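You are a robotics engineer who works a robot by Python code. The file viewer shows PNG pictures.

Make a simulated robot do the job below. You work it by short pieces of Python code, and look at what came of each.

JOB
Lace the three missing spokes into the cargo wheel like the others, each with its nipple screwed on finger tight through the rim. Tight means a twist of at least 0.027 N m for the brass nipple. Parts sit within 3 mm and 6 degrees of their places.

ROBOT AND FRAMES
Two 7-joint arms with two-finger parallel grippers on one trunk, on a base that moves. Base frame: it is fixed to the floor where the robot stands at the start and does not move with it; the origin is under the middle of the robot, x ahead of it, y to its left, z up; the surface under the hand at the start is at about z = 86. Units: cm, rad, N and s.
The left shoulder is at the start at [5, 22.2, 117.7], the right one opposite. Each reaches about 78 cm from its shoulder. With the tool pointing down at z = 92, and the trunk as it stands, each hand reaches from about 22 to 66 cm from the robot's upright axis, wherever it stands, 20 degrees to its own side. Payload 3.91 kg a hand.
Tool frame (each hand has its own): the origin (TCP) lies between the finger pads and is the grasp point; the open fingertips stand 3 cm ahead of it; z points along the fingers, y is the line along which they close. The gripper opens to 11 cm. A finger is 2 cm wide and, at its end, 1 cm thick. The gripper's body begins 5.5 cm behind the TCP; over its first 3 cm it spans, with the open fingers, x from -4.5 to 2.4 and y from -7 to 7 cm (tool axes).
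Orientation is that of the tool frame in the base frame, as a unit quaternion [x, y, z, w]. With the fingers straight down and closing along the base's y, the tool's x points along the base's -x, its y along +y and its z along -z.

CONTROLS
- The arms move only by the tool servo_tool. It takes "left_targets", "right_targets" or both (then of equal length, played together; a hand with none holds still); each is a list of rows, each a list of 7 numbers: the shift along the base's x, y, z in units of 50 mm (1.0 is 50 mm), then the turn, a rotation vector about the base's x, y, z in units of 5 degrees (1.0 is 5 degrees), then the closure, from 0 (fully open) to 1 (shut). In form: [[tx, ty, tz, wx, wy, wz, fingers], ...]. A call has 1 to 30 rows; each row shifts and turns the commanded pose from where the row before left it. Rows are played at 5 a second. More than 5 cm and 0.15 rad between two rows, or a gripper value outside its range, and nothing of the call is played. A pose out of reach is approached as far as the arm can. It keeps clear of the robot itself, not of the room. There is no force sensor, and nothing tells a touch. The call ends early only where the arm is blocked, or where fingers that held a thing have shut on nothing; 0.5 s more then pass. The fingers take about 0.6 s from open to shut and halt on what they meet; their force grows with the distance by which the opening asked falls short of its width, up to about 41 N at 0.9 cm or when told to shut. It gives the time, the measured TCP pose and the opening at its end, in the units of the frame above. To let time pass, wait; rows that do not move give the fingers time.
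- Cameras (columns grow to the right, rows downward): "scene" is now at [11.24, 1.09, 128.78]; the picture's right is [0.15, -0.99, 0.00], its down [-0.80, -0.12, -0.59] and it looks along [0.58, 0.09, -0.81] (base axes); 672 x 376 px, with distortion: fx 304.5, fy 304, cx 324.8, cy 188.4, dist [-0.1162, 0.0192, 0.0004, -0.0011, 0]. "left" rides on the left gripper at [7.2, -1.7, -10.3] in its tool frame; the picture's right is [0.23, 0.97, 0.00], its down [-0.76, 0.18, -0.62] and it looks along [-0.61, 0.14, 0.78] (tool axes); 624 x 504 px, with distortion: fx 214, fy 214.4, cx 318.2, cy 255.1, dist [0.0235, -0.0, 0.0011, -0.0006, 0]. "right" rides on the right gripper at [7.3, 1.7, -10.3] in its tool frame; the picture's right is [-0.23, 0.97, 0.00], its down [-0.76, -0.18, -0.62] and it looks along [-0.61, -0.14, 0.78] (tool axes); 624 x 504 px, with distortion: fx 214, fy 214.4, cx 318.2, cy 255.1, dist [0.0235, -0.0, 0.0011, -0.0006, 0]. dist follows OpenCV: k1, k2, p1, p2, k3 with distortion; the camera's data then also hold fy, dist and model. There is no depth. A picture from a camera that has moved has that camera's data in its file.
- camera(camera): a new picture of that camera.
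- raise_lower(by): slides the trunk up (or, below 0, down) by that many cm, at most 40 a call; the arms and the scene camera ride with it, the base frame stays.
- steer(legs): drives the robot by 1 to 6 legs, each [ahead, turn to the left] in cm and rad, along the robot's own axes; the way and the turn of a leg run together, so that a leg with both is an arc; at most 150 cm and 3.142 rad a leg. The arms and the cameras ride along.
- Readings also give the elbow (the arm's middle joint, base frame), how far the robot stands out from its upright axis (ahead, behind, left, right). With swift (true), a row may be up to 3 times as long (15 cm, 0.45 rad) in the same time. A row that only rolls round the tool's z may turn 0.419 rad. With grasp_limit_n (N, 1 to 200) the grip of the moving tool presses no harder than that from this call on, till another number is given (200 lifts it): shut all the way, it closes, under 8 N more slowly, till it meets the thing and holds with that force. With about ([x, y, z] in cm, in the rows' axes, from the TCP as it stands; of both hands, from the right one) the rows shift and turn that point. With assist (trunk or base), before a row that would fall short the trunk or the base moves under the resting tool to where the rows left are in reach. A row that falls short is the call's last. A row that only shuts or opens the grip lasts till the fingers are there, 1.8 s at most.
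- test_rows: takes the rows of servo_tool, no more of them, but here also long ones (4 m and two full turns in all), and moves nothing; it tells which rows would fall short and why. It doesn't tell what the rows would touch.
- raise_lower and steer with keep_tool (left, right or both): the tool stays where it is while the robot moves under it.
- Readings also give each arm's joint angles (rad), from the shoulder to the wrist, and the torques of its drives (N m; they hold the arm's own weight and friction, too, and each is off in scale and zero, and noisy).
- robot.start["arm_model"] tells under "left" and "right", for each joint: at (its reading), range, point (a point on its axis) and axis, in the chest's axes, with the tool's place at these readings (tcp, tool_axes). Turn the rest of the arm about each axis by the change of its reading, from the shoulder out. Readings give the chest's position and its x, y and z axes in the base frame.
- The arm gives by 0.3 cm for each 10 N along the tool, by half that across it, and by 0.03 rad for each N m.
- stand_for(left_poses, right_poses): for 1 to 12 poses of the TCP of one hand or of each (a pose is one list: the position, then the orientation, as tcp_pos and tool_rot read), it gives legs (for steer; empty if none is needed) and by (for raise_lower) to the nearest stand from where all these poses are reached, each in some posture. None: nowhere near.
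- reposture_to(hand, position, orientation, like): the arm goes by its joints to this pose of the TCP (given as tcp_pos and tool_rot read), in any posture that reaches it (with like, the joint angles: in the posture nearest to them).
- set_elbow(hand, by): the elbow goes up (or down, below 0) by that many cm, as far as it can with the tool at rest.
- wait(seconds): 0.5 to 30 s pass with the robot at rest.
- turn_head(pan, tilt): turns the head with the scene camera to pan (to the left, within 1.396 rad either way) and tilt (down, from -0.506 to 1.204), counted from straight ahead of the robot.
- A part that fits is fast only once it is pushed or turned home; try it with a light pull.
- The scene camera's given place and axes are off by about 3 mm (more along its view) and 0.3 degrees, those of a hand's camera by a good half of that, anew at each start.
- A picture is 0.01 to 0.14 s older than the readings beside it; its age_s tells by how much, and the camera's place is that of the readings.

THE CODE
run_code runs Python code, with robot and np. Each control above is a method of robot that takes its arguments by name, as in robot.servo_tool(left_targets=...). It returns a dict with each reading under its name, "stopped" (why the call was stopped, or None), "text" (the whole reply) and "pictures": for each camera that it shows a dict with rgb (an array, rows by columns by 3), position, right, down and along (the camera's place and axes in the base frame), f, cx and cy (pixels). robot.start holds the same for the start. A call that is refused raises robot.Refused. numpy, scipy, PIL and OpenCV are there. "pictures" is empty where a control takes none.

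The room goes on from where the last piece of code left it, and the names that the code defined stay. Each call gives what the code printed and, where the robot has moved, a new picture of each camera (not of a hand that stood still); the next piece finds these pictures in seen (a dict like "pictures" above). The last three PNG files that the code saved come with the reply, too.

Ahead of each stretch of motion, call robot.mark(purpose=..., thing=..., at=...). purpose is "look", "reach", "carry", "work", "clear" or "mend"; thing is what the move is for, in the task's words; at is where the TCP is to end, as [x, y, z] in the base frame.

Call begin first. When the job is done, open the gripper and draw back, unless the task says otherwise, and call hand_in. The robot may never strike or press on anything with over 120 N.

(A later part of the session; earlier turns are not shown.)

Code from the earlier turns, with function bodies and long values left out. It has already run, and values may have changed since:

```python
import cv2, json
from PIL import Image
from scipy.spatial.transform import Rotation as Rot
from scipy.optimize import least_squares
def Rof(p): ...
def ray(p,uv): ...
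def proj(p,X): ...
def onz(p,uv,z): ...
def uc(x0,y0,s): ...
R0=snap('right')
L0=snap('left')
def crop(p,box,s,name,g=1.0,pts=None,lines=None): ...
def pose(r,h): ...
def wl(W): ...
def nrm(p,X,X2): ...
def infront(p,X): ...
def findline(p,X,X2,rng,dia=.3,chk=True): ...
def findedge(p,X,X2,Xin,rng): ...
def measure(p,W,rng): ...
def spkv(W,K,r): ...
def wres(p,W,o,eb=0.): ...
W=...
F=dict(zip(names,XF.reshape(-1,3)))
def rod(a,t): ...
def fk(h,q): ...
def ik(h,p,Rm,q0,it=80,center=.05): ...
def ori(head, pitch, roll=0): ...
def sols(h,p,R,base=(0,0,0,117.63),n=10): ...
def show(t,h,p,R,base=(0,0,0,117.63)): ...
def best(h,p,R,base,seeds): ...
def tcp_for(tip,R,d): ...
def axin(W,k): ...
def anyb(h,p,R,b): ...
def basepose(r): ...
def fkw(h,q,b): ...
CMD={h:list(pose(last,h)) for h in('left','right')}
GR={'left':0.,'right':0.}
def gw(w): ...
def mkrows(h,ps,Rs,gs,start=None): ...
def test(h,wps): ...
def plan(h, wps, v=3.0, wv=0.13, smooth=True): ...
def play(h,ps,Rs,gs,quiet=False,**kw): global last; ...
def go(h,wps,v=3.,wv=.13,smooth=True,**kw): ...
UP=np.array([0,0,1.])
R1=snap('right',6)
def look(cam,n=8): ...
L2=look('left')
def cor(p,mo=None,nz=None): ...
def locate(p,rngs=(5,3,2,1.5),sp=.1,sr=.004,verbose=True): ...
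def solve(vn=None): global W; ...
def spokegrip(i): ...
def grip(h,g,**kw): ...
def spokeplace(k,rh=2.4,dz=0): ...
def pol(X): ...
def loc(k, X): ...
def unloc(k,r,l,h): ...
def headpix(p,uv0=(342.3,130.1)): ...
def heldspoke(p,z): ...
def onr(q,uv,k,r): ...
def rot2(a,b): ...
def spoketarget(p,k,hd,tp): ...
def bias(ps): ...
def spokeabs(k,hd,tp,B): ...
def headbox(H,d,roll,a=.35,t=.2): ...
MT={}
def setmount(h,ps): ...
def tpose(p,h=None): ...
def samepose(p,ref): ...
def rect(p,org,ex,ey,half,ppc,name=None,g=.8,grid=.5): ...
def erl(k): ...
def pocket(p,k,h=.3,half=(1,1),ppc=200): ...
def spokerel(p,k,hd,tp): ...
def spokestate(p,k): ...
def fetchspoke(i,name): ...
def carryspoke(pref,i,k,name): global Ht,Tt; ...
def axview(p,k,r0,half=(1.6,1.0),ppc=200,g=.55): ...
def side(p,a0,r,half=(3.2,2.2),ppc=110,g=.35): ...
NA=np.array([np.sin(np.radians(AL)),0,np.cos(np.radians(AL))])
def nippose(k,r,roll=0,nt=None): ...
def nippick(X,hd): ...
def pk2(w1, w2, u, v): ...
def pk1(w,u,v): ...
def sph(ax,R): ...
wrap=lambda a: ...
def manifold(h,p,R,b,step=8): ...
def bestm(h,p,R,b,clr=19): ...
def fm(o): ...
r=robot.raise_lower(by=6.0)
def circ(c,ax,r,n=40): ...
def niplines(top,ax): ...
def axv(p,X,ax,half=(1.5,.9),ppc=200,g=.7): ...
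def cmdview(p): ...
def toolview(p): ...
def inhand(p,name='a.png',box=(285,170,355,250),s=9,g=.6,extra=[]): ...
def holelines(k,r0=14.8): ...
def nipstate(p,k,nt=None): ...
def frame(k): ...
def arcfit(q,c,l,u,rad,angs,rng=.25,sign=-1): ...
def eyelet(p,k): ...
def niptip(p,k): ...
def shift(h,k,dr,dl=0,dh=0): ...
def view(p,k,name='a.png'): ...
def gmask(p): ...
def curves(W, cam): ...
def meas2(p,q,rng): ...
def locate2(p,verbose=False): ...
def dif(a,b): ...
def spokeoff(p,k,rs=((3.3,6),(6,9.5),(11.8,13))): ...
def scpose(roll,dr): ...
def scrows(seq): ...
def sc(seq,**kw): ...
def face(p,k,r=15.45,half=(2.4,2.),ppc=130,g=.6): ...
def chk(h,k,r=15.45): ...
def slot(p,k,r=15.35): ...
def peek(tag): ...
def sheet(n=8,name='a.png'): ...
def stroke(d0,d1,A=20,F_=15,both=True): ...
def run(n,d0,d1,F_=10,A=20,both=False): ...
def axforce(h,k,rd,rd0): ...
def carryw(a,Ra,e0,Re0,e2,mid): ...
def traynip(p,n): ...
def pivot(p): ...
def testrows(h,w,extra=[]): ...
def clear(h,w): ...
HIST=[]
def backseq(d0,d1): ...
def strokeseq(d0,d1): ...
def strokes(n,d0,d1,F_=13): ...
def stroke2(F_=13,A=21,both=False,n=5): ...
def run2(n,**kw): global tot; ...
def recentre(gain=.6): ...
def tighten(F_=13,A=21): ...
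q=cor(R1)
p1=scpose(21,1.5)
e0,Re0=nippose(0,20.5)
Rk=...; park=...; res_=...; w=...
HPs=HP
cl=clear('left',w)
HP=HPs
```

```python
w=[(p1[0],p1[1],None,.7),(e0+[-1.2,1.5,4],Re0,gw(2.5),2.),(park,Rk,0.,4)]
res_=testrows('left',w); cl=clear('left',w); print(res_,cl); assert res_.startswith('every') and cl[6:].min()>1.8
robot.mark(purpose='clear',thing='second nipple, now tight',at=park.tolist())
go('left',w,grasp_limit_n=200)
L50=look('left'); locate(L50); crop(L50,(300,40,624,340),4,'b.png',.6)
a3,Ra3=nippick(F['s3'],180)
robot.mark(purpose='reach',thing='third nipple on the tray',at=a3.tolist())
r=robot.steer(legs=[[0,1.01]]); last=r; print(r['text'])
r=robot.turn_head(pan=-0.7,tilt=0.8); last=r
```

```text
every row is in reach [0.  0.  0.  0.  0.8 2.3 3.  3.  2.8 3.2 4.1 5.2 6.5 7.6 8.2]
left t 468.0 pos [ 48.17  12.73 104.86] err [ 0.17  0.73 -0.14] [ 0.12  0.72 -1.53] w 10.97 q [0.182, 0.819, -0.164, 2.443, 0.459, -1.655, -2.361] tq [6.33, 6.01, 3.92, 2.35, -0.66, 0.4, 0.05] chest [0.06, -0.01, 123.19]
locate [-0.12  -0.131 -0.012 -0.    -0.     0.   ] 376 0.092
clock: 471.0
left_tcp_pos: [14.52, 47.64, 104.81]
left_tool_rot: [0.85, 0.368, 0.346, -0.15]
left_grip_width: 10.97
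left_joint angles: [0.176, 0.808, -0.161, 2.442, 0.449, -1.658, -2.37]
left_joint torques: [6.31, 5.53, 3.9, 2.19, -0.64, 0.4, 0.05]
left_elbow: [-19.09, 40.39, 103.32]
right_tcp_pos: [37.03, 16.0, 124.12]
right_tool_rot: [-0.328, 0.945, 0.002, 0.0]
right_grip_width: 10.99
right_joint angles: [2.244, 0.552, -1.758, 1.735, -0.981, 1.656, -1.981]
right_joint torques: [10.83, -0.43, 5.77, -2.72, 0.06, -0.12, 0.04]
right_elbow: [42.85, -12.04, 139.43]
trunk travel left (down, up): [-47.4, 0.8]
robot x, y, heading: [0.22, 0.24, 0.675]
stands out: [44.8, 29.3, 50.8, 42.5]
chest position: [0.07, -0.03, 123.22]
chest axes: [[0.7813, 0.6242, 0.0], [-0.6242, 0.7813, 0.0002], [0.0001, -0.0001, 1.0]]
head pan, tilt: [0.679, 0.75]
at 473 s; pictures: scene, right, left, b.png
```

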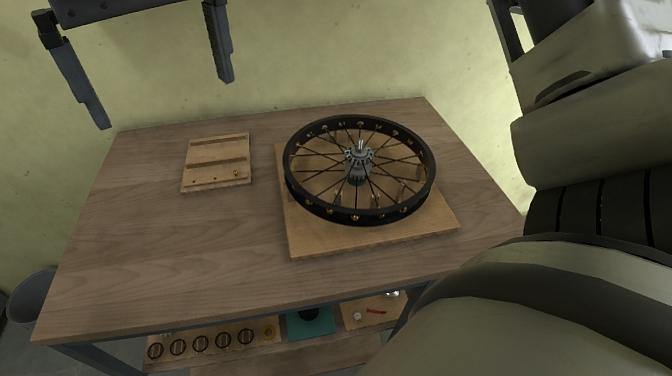

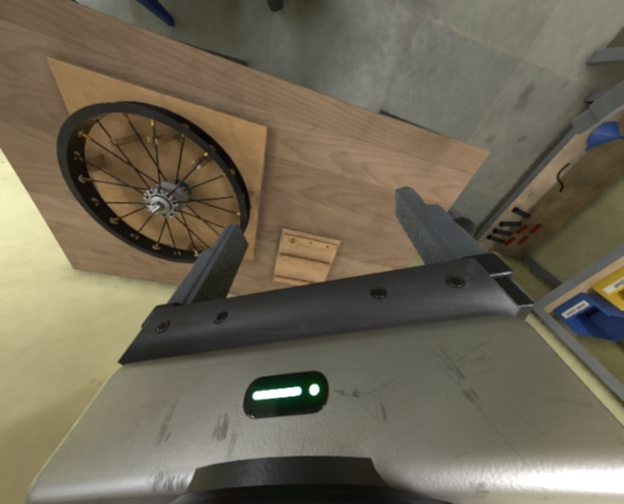

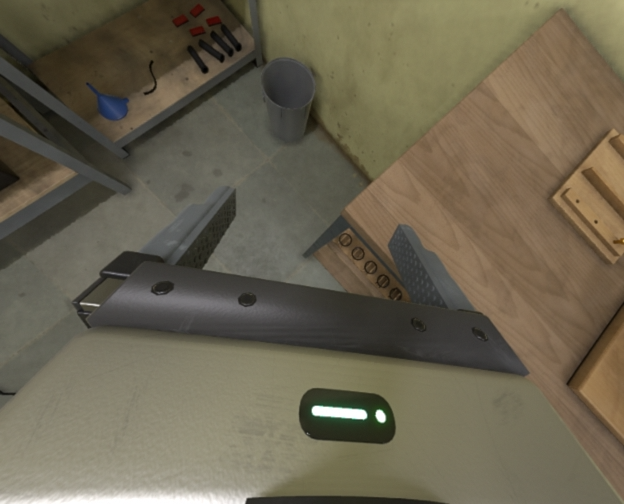

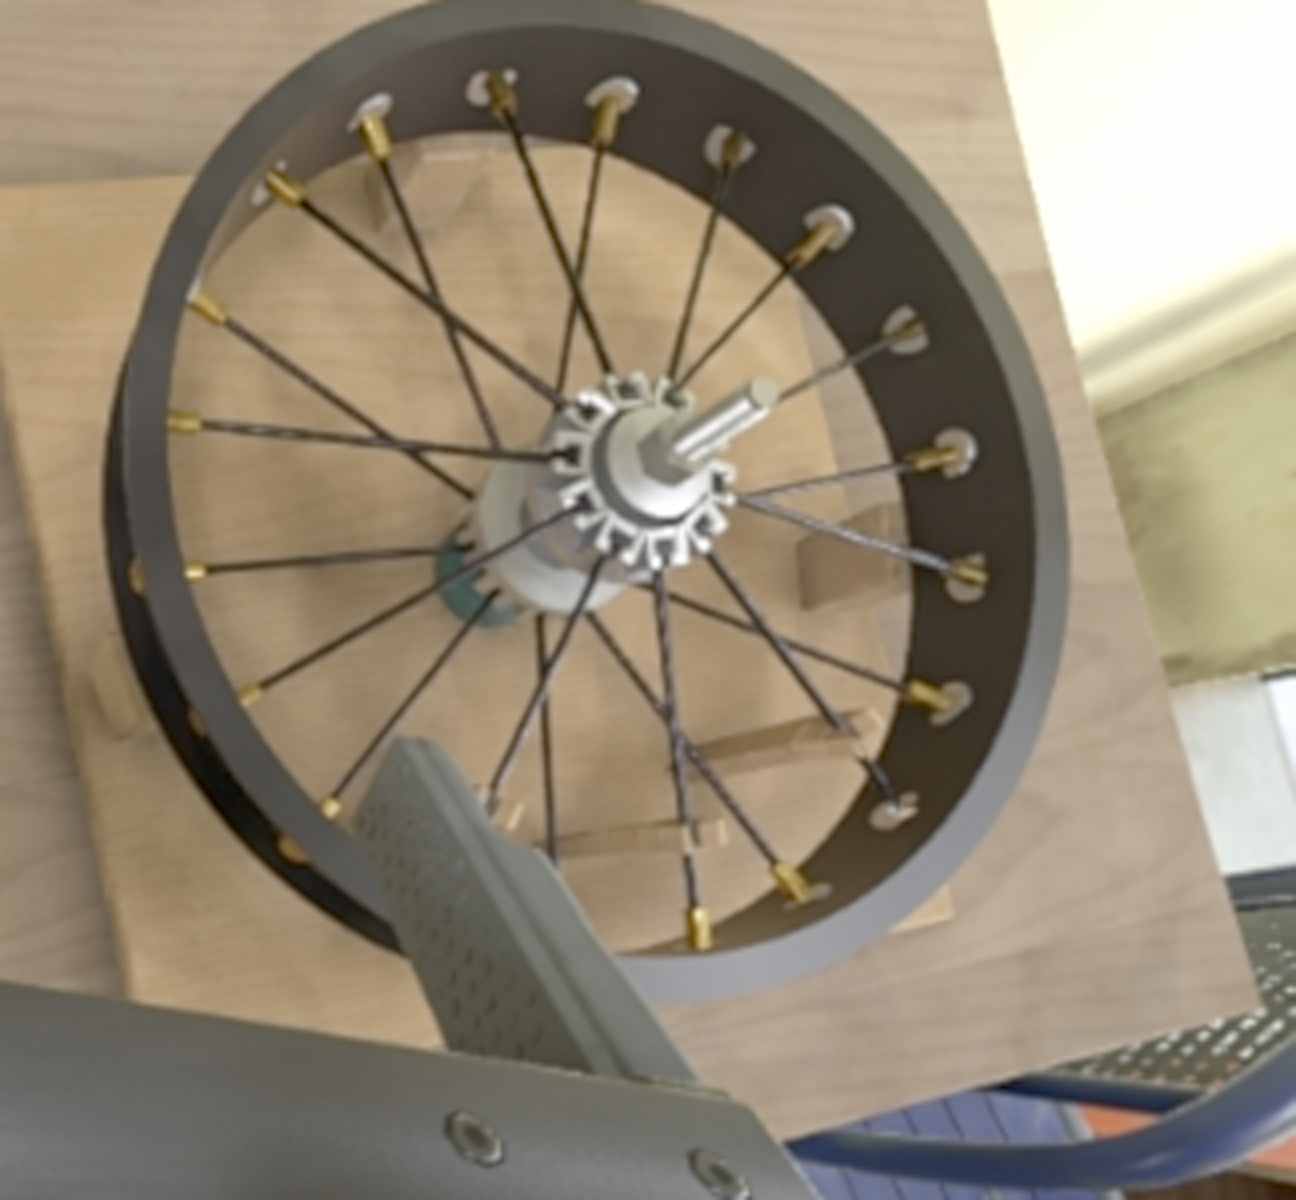

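```python
for h in CMD: CMD[h]=list(pose(last,h))
R2=look('right'); locate(R2); S50=look('scene'); locate(S50)
def mir(p):
    q=dict(p); a=p['f32']; X,Y=np.meshgrid(np.arange(624,dtype=np.float32),np.arange(504,dtype=np.float32)); q['f32']=cv2.remap(a.astype(np.float32),2*318.2-X,Y,cv2.INTER_CUBIC); return q
bxs=[(185,175,245,235),(380,215,440,275),(132,258,192,318),(448,303,508,363)]
Image.fromarray(np.vstack([np.hstack([crop(p,bx,6,None,.55) for bx in bxs]) for p in(L2,L0,mir(R2))])).save('a.png')
```

```text
locate [-0.198 -0.198  0.095  0.     0.002  0.003] 407 0.091
locate [-0.091 -0.04   0.001 -0.001 -0.     0.001] 412 0.071
at 473 s; pictures: a.png
```

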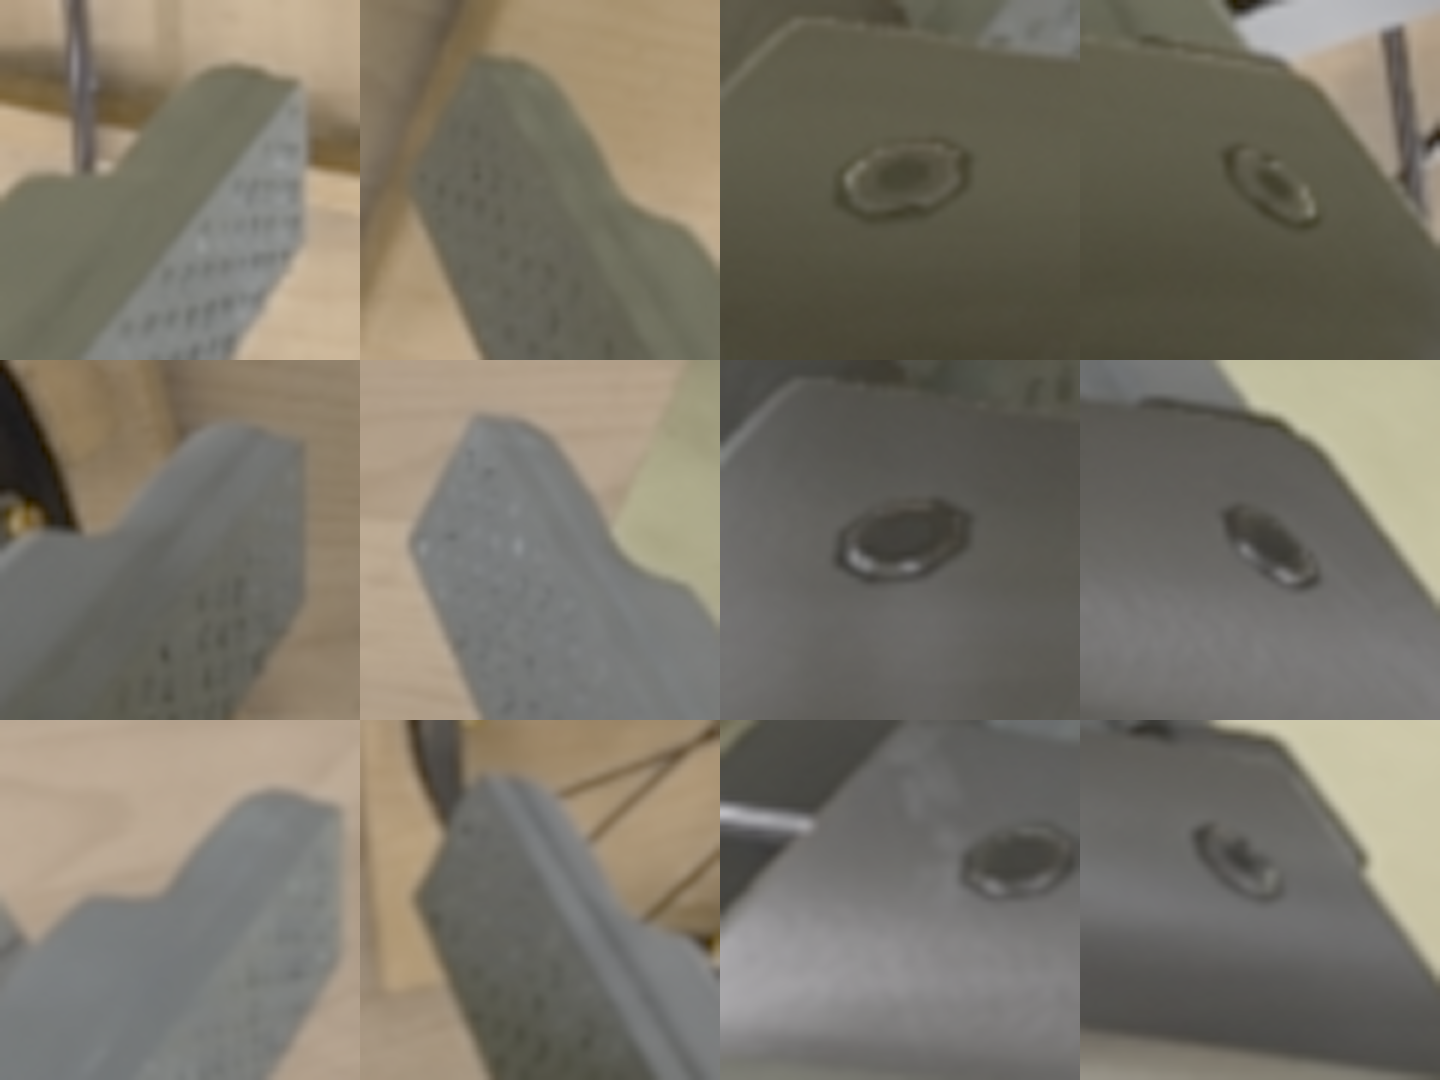

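```python
tl=toolview(L2); tl['position']=tl['position']-[0,.06,0]
u=[uc(b[0],b[1],6) for b in bxs]; f2=uc(0,0,2); mx=lambda p:(2*318.2-p[0],p[1])
def onx(q,uv,x):
    o,d=ray(q,uv); return o+d*(x-o[0])/d[0]
def onzz(q,uv): return onz(q,uv,3.)
for x in(1.5,2,2.4): print(x,[onx(tl,p,x).round(2) for p in(u[2](184,180),f2(494,598),f2(837,649),u[3](192,186))])
bx_=least_squares(lambda x:[onx(tl,u[2](184,180),x[0])[1]+onx(tl,u[3](192,186),x[0])[1],onx(tl,f2(494,598),x[0])[1]+onx(tl,f2(837,649),x[0])[1]],[2.]).x[0]; print(bx_)
XL=np.array([onzz(tl,p) for p in(u[0](304,82),u[0](304,240),u[1](112,56),u[1](49,185))]+[onx(tl,p,bx_) for p in(u[2](184,180),u[3](192,186),f2(494,598),f2(837,649))]); print(XL)
UR=np.array([mx(p) for p in(u[0](342,88),u[0](341,240),u[1](118,55),u[1](54,180),u[2](300,141),u[3](158,141))]+[f2(757,585),f2(441,634)]); XR=XL*[1,-1,1]
Rm0=Rot.concatenate([Rot.from_matrix(Rof(cor(p)).T).inv()*pose(p['rd'],'right')[1] for p in(R0,R1,R2)]).mean()
def mk(x):
    Rq=Rot.from_rotvec(x[3:])*Rm0.inv(); q=dict(R2); q['position']=x[:3]; q['right'],q['down'],q['along']=Rq.as_matrix().T; return q,Rq
s=least_squares(lambda x:np.r_[(proj(mk(x)[0],XR)-UR).ravel()/.4,x[3:]/.003],[7.3,1.7,-10.3,0,0,0]); print(s.x,tl['position'],s.fun.round(1))
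q,Rq=mk(s.x); MT['right']=(-Rq.inv().apply(s.x[:3]),Rq.inv())
for p in(R0,R1,R2): print(tpose(p)[0]-p['rd']['right_tcp_pos'])
NT=np.array([0.1,0.,2.50]); NP=np.array([0.08,0,2.42])
a3,Ra3=nippick(F['s3'],180)
w=[(a3+[-3,-.5,9],Ra3,gw(2.6),4),(a3+3.5*UP,Ra3,None,2.5),(a3+1.6*UP,Ra3,None,1)]
print(testrows('right',w,[(a3,Ra3),(a3+6*UP,Ra3)]),clear('right',w))
```

```text
1.5 [array([ 1.5 , -5.16, -5.7 ]), array([ 1.5 , -2.71, -5.68]), array([ 1.5 ,  3.31, -5.7 ]), array([ 1.5 ,  5.79, -5.7 ])]
2 [array([ 2.  , -4.86, -6.09]), array([ 2.  , -2.62, -6.07]), array([ 2.  ,  2.87, -6.08]), array([ 2.  ,  5.14, -6.09])]
2.4 [array([ 2.4 , -4.62, -6.4 ]), array([ 2.4 , -2.55, -6.38]), array([ 2.4 ,  2.52, -6.4 ]), array([ 2.4 ,  4.62, -6.4 ])]
2.381175163048544
[[ 1.031 -5.589  3.   ]
 [-0.857 -5.61   3.   ]
 [ 0.993  5.559  3.   ]
 [-0.909  5.636  3.   ]
 [ 2.381 -4.628 -6.383]
 [ 2.381  4.642 -6.384]
 [ 2.381 -2.556 -6.365]
 [ 2.381  2.541 -6.381]]
[  7.457   1.891 -10.612  -0.     -0.001   0.   ] [  7.254  -1.705 -10.171] [-0.2 -0.   0.5 -0.   1.  -0.2 -0.1  0.1 -1.2  0.2 -0.9  0.   1.4 -0.6  0.2  0.4 -0.  -0.2  0.1]
[ 0.202  0.128 -0.058]
[ 0.182  0.018 -0.044]
[ 0.059 -0.066 -0.005]
every row is in reach [28.6 26.6 23.8 21.  18.5 16.  13.7 11.7 10.3  9.5  9.4  8.7  7.6  6.9  6.5  6.3]
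at 473 s; pictures: scene
```

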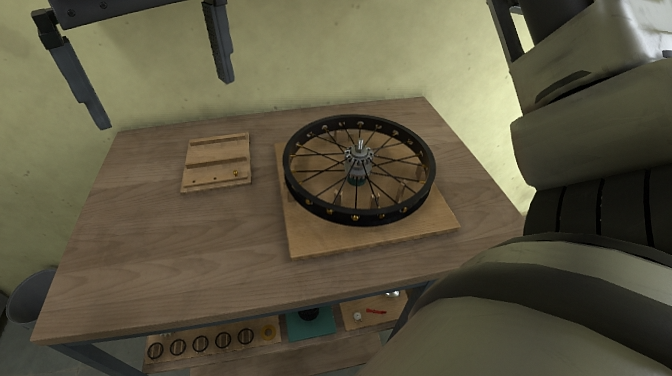

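```python
robot.mark(purpose='reach',thing='third nipple on the tray',at=a3.tolist())
go('right',w)
R3=look('right'); locate2(R3,True); t,R=tpose(R3); print('dev',t-CMD['right'][0],(R*CMD['right'][1].inv()).as_rotvec(degrees=True),'top in tool',R.inv().apply(F['s3']-t))
Image.fromarray(np.hstack([rect(R3,F['s3'],[0,1,0],[1,0,0],(1,1),250,g=.7)])).save('a.png')
crop(cor(R3),(0,130,480,420),3,'b.png',.7,lines=wl(W)[:4],pts=[F[n] for n in('b1','b2','y1','y2','s3')]);
```

```text
right t 476.5 pos [61.86 20.89 92.81] err [ 0.083  0.157 -0.114] [-0.34  0.23 -0.03] w 2.61 q [1.534, 0.321, -2.047, 0.794, -1.381, 1.147, -1.991] tq [15.9, -0.06, 4.33, -2.04, -0.03, -0.13, 0.04] chest [0.06, -0.01, 123.28]
[-0.03  -0.073 -0.036  0.001 -0.     0.002] [('rizt', 10, -0.07), ('rozt', 15, 0.0), ('lip', 16, -0.03), ('rozb', 32, -0.02), ('eye', 14, -0.02)]
dev [ 0.15   0.065 -0.083] [-0.181  0.243  0.011] top in tool [ 0.452 -0.053  3.981]
at 477 s; pictures: scene, right, a.png, b.png
```

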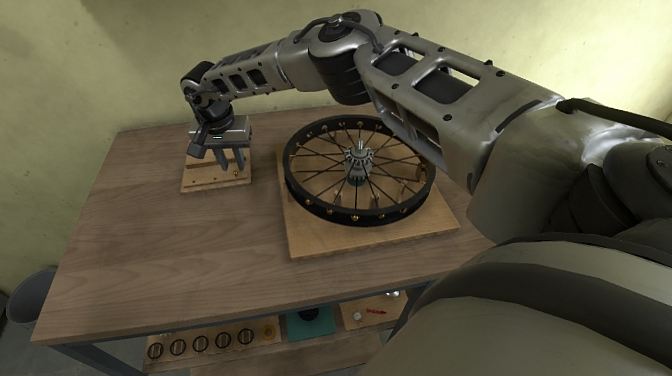

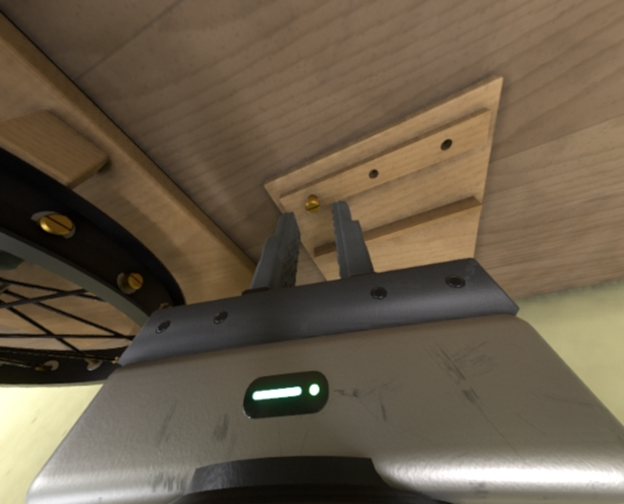

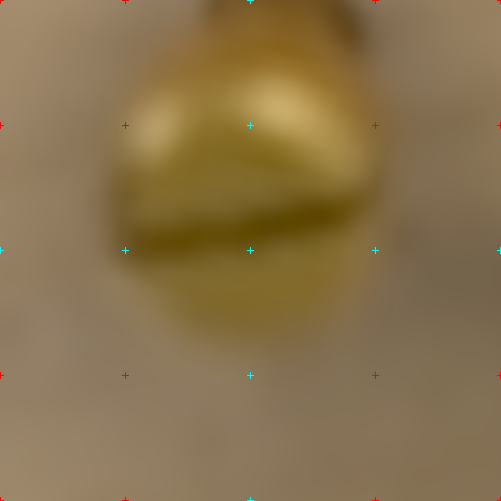

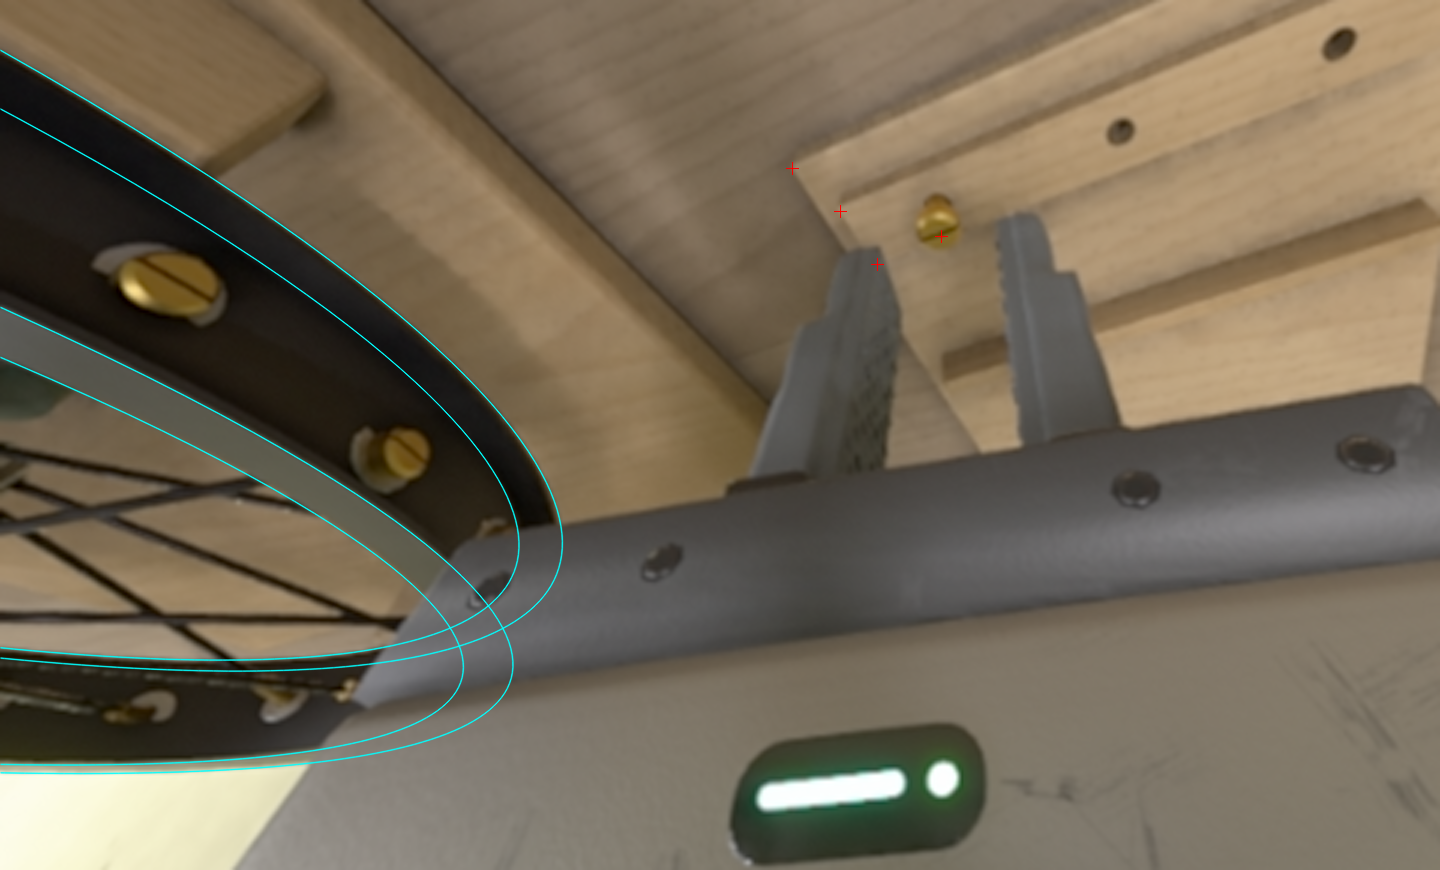

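```python
X3=F['s3']+[-.02,-.03,-.1]; t,R=tpose(R3); d=X3-(t+R.apply([.1,0,2.47])); c,Rc=CMD['right']; print(d)
go('right',[(c+d,Rc,gw(2.0),.6)])
R4=look('right'); inhand(R4,box=(281,170,351,250)); locate2(R4); t,R=tpose(R4); print(R.inv().apply(X3-t))
```

```text
[-0.155 -0.088 -1.646]
right t 477.8 pos [61.82 20.59 91.24] err [ 0.198 -0.055 -0.038] [-0.34  0.23 -0.03] w 1.89 q [1.504, 0.316, -2.049, 0.782, -1.389, 1.121, -1.991] tq [15.78, 0.62, 3.97, -1.77, -0.09, -0.19, 0.02] chest [0.06, -0.02, 123.28]
[0.01  0.075 2.522]
at 478 s; pictures: scene, right, a.png
```

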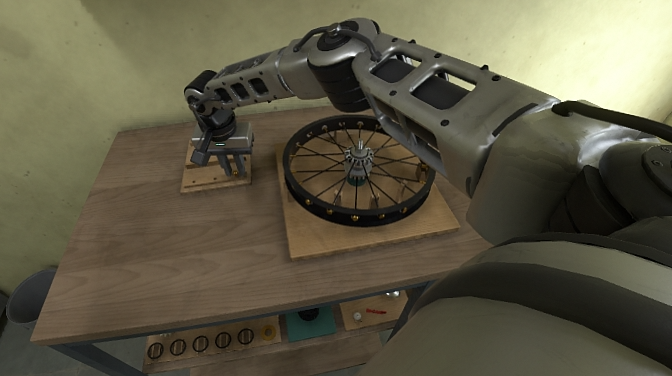

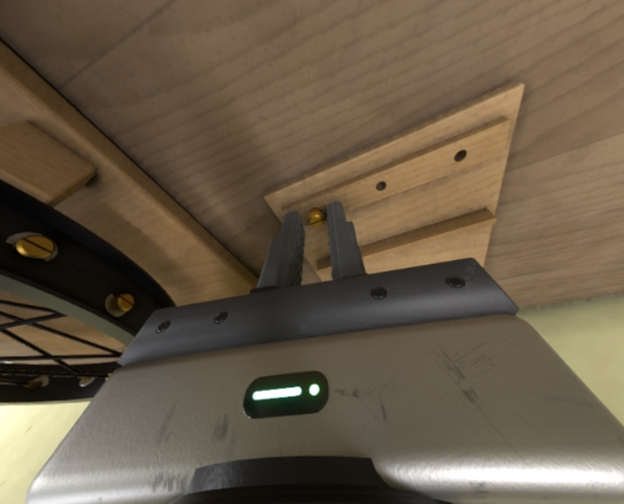

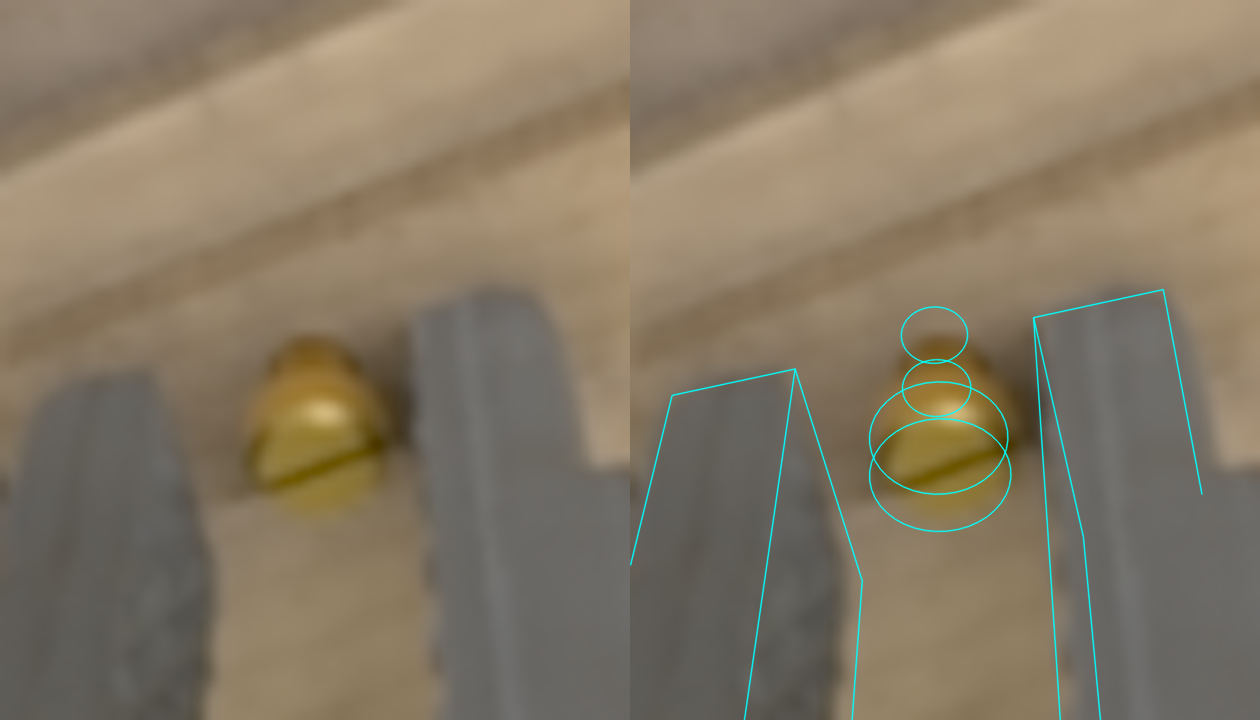

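```python
c,Rc=CMD['right']; c2=c+Rc.apply([0.02,.06,.03])
play('right',[c2,c2],[Rc,Rc],[GR['right'],1.],grasp_limit_n=15)
R5=look('right'); inhand(R5,box=(281,170,351,250));
a,Ra=CMD['right']; e3,Re3=nippose(2,20.5); e4,_=nippose(2,17.35)
ex=[nippose(2,15.4,0),nippose(2,15.4,23),nippose(2,15.4,-23),nippose(2,19,0)]
def sl(Ra,Rb,t): return Rot.from_rotvec((Rb*Ra.inv()).as_rotvec()*t)*Ra
print(np.degrees((Re3*Ra.inv()).magnitude()))
cands={}
for nm,Rm in dict(short=sl(Ra,Re3,.5),yaw=ori(110,70),yaw2=ori(70,50,30),other=ori(30,45,-100),other2=ori(20,60,-90)).items():
  for j,mid in enumerate(([52,0,104],[47,-3,100],[56,-5,108])):
    w=[(a+1.5*UP,Ra,None,.75),(a+[-1,0,7],Ra,None,2.5),(np.array(mid,float),Rm),(e3+[-.5,0,6],Re3),(e3,Re3,None,2),(e4,Re3,None,.9)]
    cands[nm,j]=w; print(nm,j,testrows('right',w,ex)[:140],clear('right',w)[:-7].min())
```

```text
right t 479.1 pos [61.78 20.8  91.25] err [0.173 0.095 0.005] [-0.34  0.23 -0.03] w 0.97 q [1.503, 0.312, -2.047, 0.775, -1.388, 1.122, -1.995] tq [15.81, 0.14, 3.96, -1.92, -0.05, -0.12, 0.04] chest [0.06, -0.02, 123.28]
150.4169065004122
short 0 every row is in reach 2.8
short 1 every row is in reach 0.6
short 2 right hand would fall short: row 21, 22, 23, 24, 25, 26, 27, 28, 29, 30 (row 21: joint 2, 3 at its end (1 is at the shoulder); short by 1.6  3.0
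yaw 0 every row is in reach 2.6
yaw 1 every row is in reach 0.1
yaw 2 right hand would fall short: row 22, 23, 24, 25, 26, 27, 28, 29, 30 (row 22: joint 2, 3 at its end (1 is at the shoulder); short by 3.1 cm a 3.0
yaw2 0 every row is in reach 2.8
yaw2 1 every row is in reach 0.8
yaw2 2 every row is in reach 3.0
other 0 every row is in reach 2.5
other 1 right hand would fall short: row 11, 12, 13, 14 (row 11: joint 4 at its end (1 is at the shoulder); short by 0.9 cm and 0.035 rad; another p 0.3
other 2 every row is in reach 3.0
other2 0 every row is in reach 2.4
other2 1 right hand would fall short: row 13, 14, 15 (row 13: joint 4 at its end (1 is at the shoulder); short by 3.3 cm and 0.244 rad; another postu 0.1
other2 2 every row is in reach 3.0
at 479 s; pictures: scene, right, a.png
```

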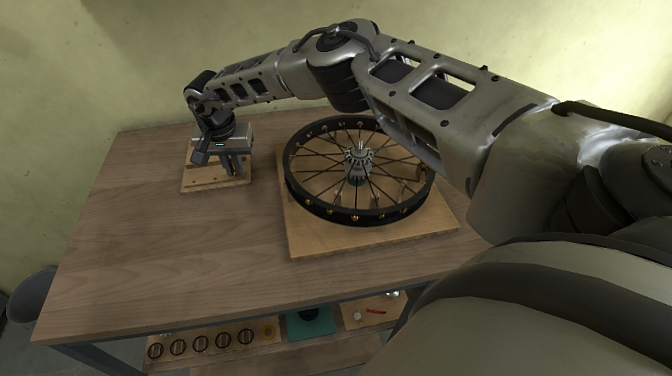

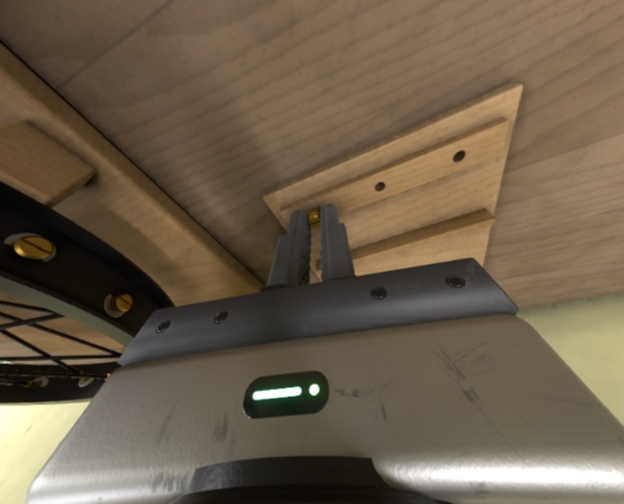

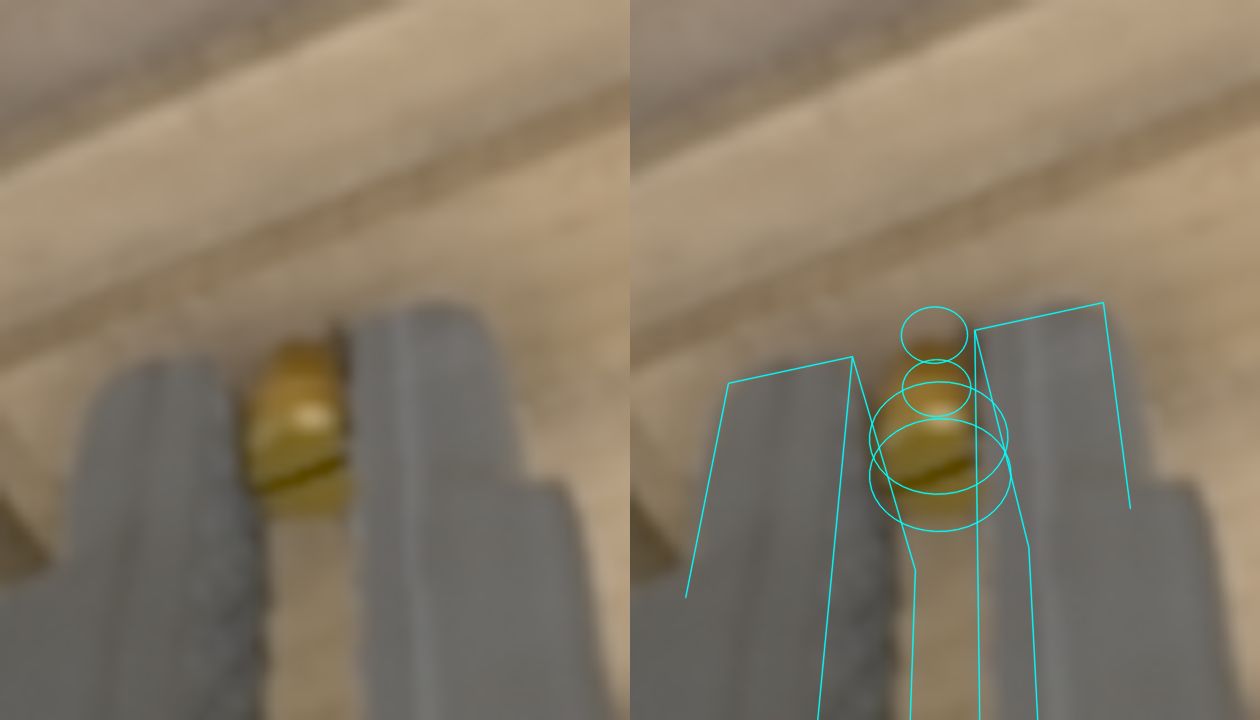

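```python
import inspect
for w in cands['short',0]:
    print(np.round(w[0],2), np.round(w[1].as_quat(),3), w[2:])
print(CMD['right'][0], CMD['right'][1].as_matrix())
```

```text
[61.61 20.71 92.75] [ 0.     0.997 -0.     0.073] (None, 0.75)
[60.61 20.71 98.25] [ 0.     0.997 -0.     0.073] (None, 2.5)
[ 52.   0. 104.] [ 0.411  0.804  0.411 -0.128] ()
[ 43.23 -23.17  98.2 ] [ 0.651  0.276  0.651 -0.276] ()
[ 43.73 -23.17  92.2 ] [ 0.651  0.276  0.651 -0.276] (None, 2)
[ 45.92 -20.9   92.66] [ 0.651  0.276  0.651 -0.276] (None, 0.9)
[61.607 20.705 91.245] [[-0.989  0.     0.146]
 [ 0.     1.    -0.   ]
 [-0.146  0.    -0.989]]
at 479 s; pictures: none, as the robot has not moved
```

```python
w=cands['short',0]
ps,Rs,gs=plan('right',w)
for p,R in zip(ps,Rs):
    X=p+R.apply(np.vstack([HP,[NT+2*NA]]))
    r=np.hypot(X[:,0]-W['cx'],X[:,1]-W['cy'])
    da=np.hypot(np.maximum(r-1,0),np.maximum(X[:,2]-99.2,0)).min()
    dh=np.hypot(np.maximum(r-5,0),np.maximum(X[:,2]-96.5,0)).min()
    dr=np.hypot(np.maximum(r-15.8,0),np.maximum(X[:,2]-95,0)).min()
    print(p.round(1),R.apply([0,0,1]).round(2),round(da,1),round(dh,1),round(dr,1),X[:,2].min().round(1))
print(testrows('right',w,ex))
```

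```text
[61.6 20.7 91.5] [ 0.15 -0.   -0.99] 20.4 16.4 5.8 87.0
[61.6 20.7 92. ] [ 0.15 -0.   -0.99] 20.4 16.4 5.9 87.5
[61.5 20.7 93.1] [ 0.15 -0.   -0.99] 20.4 16.5 6.4 88.6
[61.3 20.7 94.6] [ 0.15 -0.   -0.99] 20.4 16.7 7.3 90.1
[60.9 20.7 96.4] [ 0.15 -0.   -0.99] 20.5 17.2 8.6 91.9
[60.5 20.1 97.8] [ 0.13  0.02 -0.99] 20.1 17.0 9.2 93.3
[59.8 18.8 98.8] [ 0.11  0.08 -0.99] 18.5 15.8 8.1 94.3
[59.  16.9 99.3] [ 0.08  0.15 -0.98] 16.2 13.6 6.4 94.9
[58.3 15.1 99.8] [ 0.06  0.23 -0.97] 14.0 11.7 4.9 95.5
[ 57.5  13.2 100.3] [ 0.05  0.31 -0.95] 12.0 10.0 3.6 96.1
[ 56.7  11.3 100.9] [ 0.04  0.39 -0.92] 10.3 8.8 2.8 96.8
[ 55.9   9.4 101.4] [ 0.04  0.46 -0.89] 9.1 7.9 2.8 97.5
[ 55.1   7.5 101.9] [ 0.04  0.53 -0.84] 8.4 7.4 3.3 98.2
[ 54.3   5.6 102.4] [ 0.06  0.6  -0.8 ] 7.5 7.3 3.8 98.8
[ 53.6   3.8 103. ] [ 0.08  0.66 -0.75] 6.8 7.6 4.4 99.4
[ 52.8   1.9 103.5] [ 0.1   0.72 -0.69] 6.9 7.6 4.9 99.9
[ 52.   -0.1 103.6] [ 0.13  0.77 -0.63] 7.2 7.2 5.2 100.2
[ 51.2  -2.1 103.5] [ 0.17  0.81 -0.57] 7.4 6.8 5.2 100.2
[ 50.4  -4.2 102.9] [ 0.21  0.84 -0.5 ] 7.5 6.1 4.8 99.8
[ 49.6  -6.3 102.4] [ 0.26  0.86 -0.44] 7.0 5.5 4.4 99.4
[ 48.8  -8.4 101.9] [ 0.31  0.88 -0.37] 7.2 5.3 4.1 99.1
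[ 48.  -10.5 101.4] [ 0.36  0.88 -0.31] 8.0 5.5 3.8 98.5
[ 47.2 -12.6 100.8] [ 0.41  0.88 -0.25] 9.4 6.3 3.5 97.5
[ 46.4 -14.7 100.3] [ 0.47  0.86 -0.19] 11.0 7.6 3.2 96.6
[ 45.6 -16.8  99.8] [ 0.53  0.84 -0.14] 12.4 8.9 3.0 95.8
[ 44.8 -19.   99.3] [ 0.58  0.81 -0.09] 14.0 10.4 3.0 95.0
[ 44.  -21.1  98.7] [ 0.64  0.77 -0.04] 15.9 12.1 3.7 94.3
[ 43.5 -22.5  97.9] [ 0.68  0.74 -0.01] 17.2 13.3 4.0 93.4
[ 43.4 -23.2  96.7] [0.69 0.72 0.  ] 17.8 13.8 3.6 92.2
[ 43.5 -23.2  95.2] [0.69 0.72 0.  ] 17.7 13.7 3.0 90.7
[ 43.6 -23.2  93.7] [0.69 0.72 0.  ] 17.6 13.6 2.8 89.2
[ 43.9 -23.   92.7] [0.69 0.72 0.  ] 17.3 13.3 2.5 88.2
[ 44.3 -22.6  92.3] [0.69 0.72 0.  ] 16.7 12.7 1.9 87.8
[ 44.8 -22.   92.4] [0.69 0.72 0.  ] 15.9 11.9 1.1 87.9
[ 45.4 -21.5  92.5] [0.69 0.72 0.  ] 15.2 11.2 0.4 88.0
[ 45.7 -21.1  92.6] [0.69 0.72 0.  ] 14.6 10.6 0.0 88.1
[ 45.9 -20.9  92.7] [0.69 0.72 0.  ] 14.4 10.4 0.0 88.2
every row is in reach
at 479 s; pictures: scene
```

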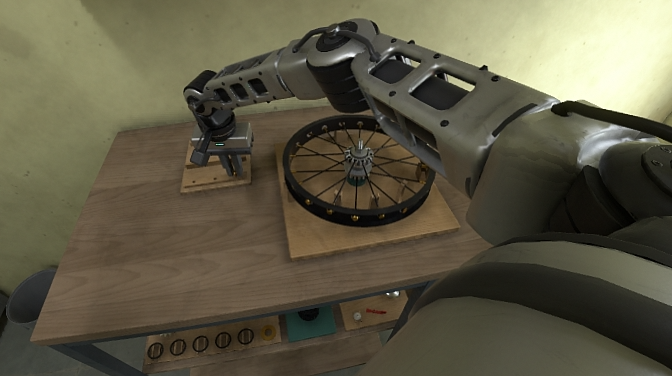

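```python
s=robot.start['pictures']['scene']
Image.fromarray(s['rgb']).resize((1344,752),Image.LANCZOS).save('a.png')
print(basepose(last), last['right_elbow'] if 'right_elbow' in last else [k for k in last])
p,R=nippose(2,15.4); print(p, p+R.apply([0,0,-20]), p+R.apply([0,0,-30]))
```

```text
(0.06, -0.02, np.float64(0.6743661237937907), 123.28) [44.96, -2.1, 120.3]
[ 47.272 -19.498  92.951] [ 33.376 -33.882  92.951] [ 26.428 -41.074  92.951]
at 479 s; pictures: a.png
```

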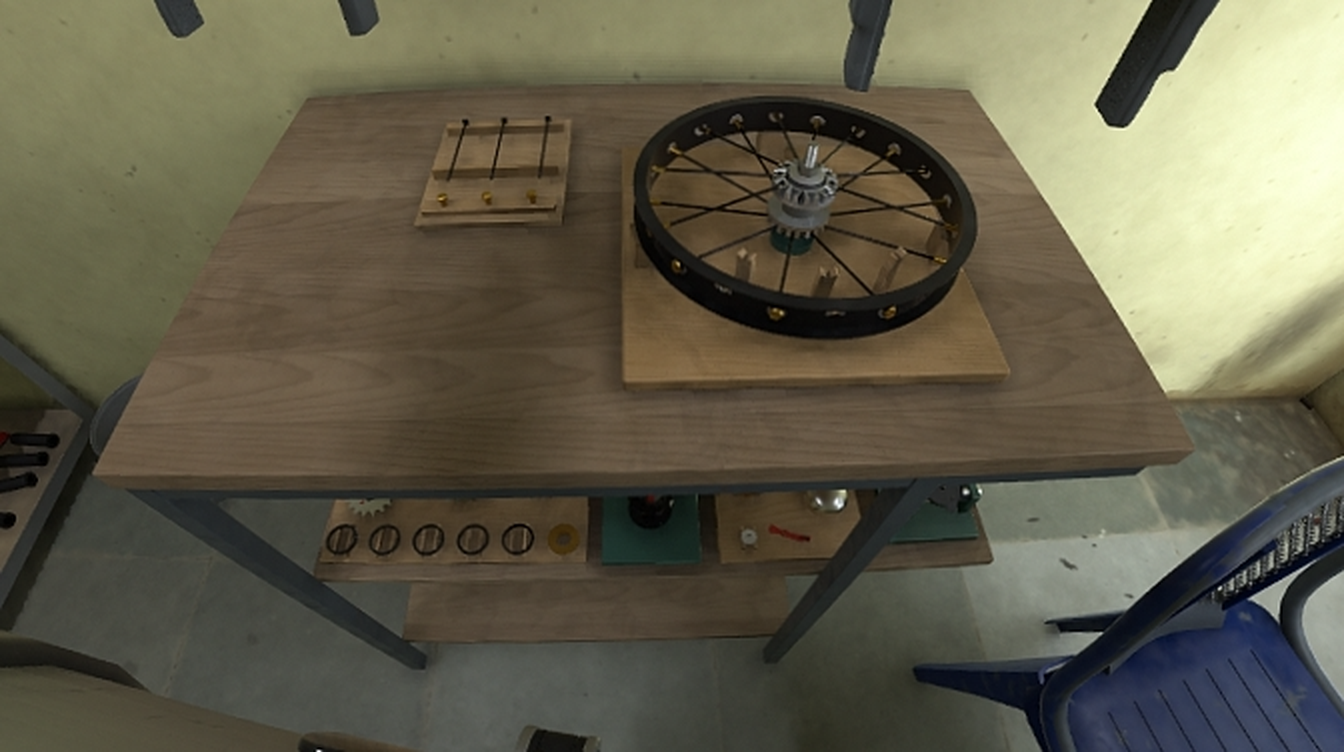

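```python
import cv2
def ray_(p,u,v):
    K=np.array([[p['f'],0,p['cx']],[0,p.get('fy',p['f']),p['cy']],[0,0,1]])
    x=cv2.undistortPoints(np.array([[[u,v]]],float),K,np.array(p.get('dist',[-0.1162,0.0192,0.0004,-0.0011,0])))[0,0]
    return np.array(p['right'])*x[0]+np.array(p['down'])*x[1]+np.array(p['along'])
for nm,(u,v) in dict(back=(1343,460),back2=(1200,545),foot=(915,668),foot2=(1047,625),seat=(1050,700),seat2=(1260,605),tc=(1192,450)).items():
    d=ray_(s,u/2,v/2); o=np.array(s['position'])
    print(nm,[(o+d*(z-o[2])/d[2]).round(0) for z in (0,45,70,80,86,90)])
```

```text
back [array([ 105., -179.,    0.]), array([  72., -116.,   45.]), array([ 54., -81.,  70.]), array([ 47., -67.,  80.]), array([ 42., -59.,  86.]), array([ 39., -53.,  90.])]
back2 [array([  74., -123.,    0.]), array([ 52., -80.,  45.]), array([ 40., -55.,  70.]), array([ 35., -46.,  80.]), array([ 32., -40.,  86.]), array([ 30., -36.,  90.])]
foot [array([ 40., -49.,   0.]), array([ 30., -31.,  45.]), array([ 24., -22.,  70.]), array([ 22., -18.,  80.]), array([ 21., -15.,  86.]), array([ 20., -14.,  90.])]
foot2 [array([ 52., -79.,   0.]), array([ 38., -51.,  45.]), array([ 30., -35.,  70.]), array([ 27., -29.,  80.]), array([ 25., -25.,  86.]), array([ 23., -23.,  90.])]
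seat [array([ 36., -77.,   0.]), array([ 28., -50.,  45.]), array([ 23., -34.,  70.]), array([ 21., -28.,  80.]), array([ 20., -25.,  86.]), array([ 19., -22.,  90.])]
seat2 [array([  61., -134.,    0.]), array([ 44., -87.,  45.]), array([ 34., -60.,  70.]), array([ 30., -50.,  80.]), array([ 28., -44.,  86.]), array([ 26., -39.,  90.])]
tc [array([ 102., -131.,    0.]), array([ 70., -85.,  45.]), array([ 53., -59.,  70.]), array([ 46., -49.,  80.]), array([ 41., -43.,  86.]), array([ 39., -39.,  90.])]
at 479 s; pictures: none, as the robot has not moved
```

```python
robot.mark(purpose='carry',thing='third nipple to the right rim hole',at=nippose(2,15.4)[0].tolist())
r=go('right',cands['short',0])
p=look('right'); locate2(p,True); nipstate(p,2); print(eyelet(p,2)); view(p,2); print(p['nz'])
FREE=[np.array(last['right_joint torques']),np.array(p['rd']['right_joint torques'])]
```

```text
right t 485.8 pos [ 43.57 -22.98  96.97] err [-2.347 -2.079  4.307] [-1.03 -0.26  0.76] w 0.97 q [1.765, 2.555, -2.562, 1.922, 0.337, 0.827, -2.684] tq [-4.32, -1.64, 4.55, 2.26, 0.28, 0.87, 0.09] chest [0.07, -0.02, 123.24]
[ 0.149 -0.335  0.041  0.001 -0.001 -0.   ] [('rizt', 38, 0.08), ('rozt', 150, -0.07), ('lip', 27, -0.3), ('rozb', 54, 0.17), ('eye', 4, -0.07)]
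top/tip [20.548 -0.127  4.54  18.568 -0.153  4.529] dev [ 3.198 -0.127  4.54 ]
[ 0.164 -0.021  0.719]
[ 0.149 -0.335  0.041  0.001 -0.001 -0.   ]
at 486 s; pictures: scene, right, a.png
```

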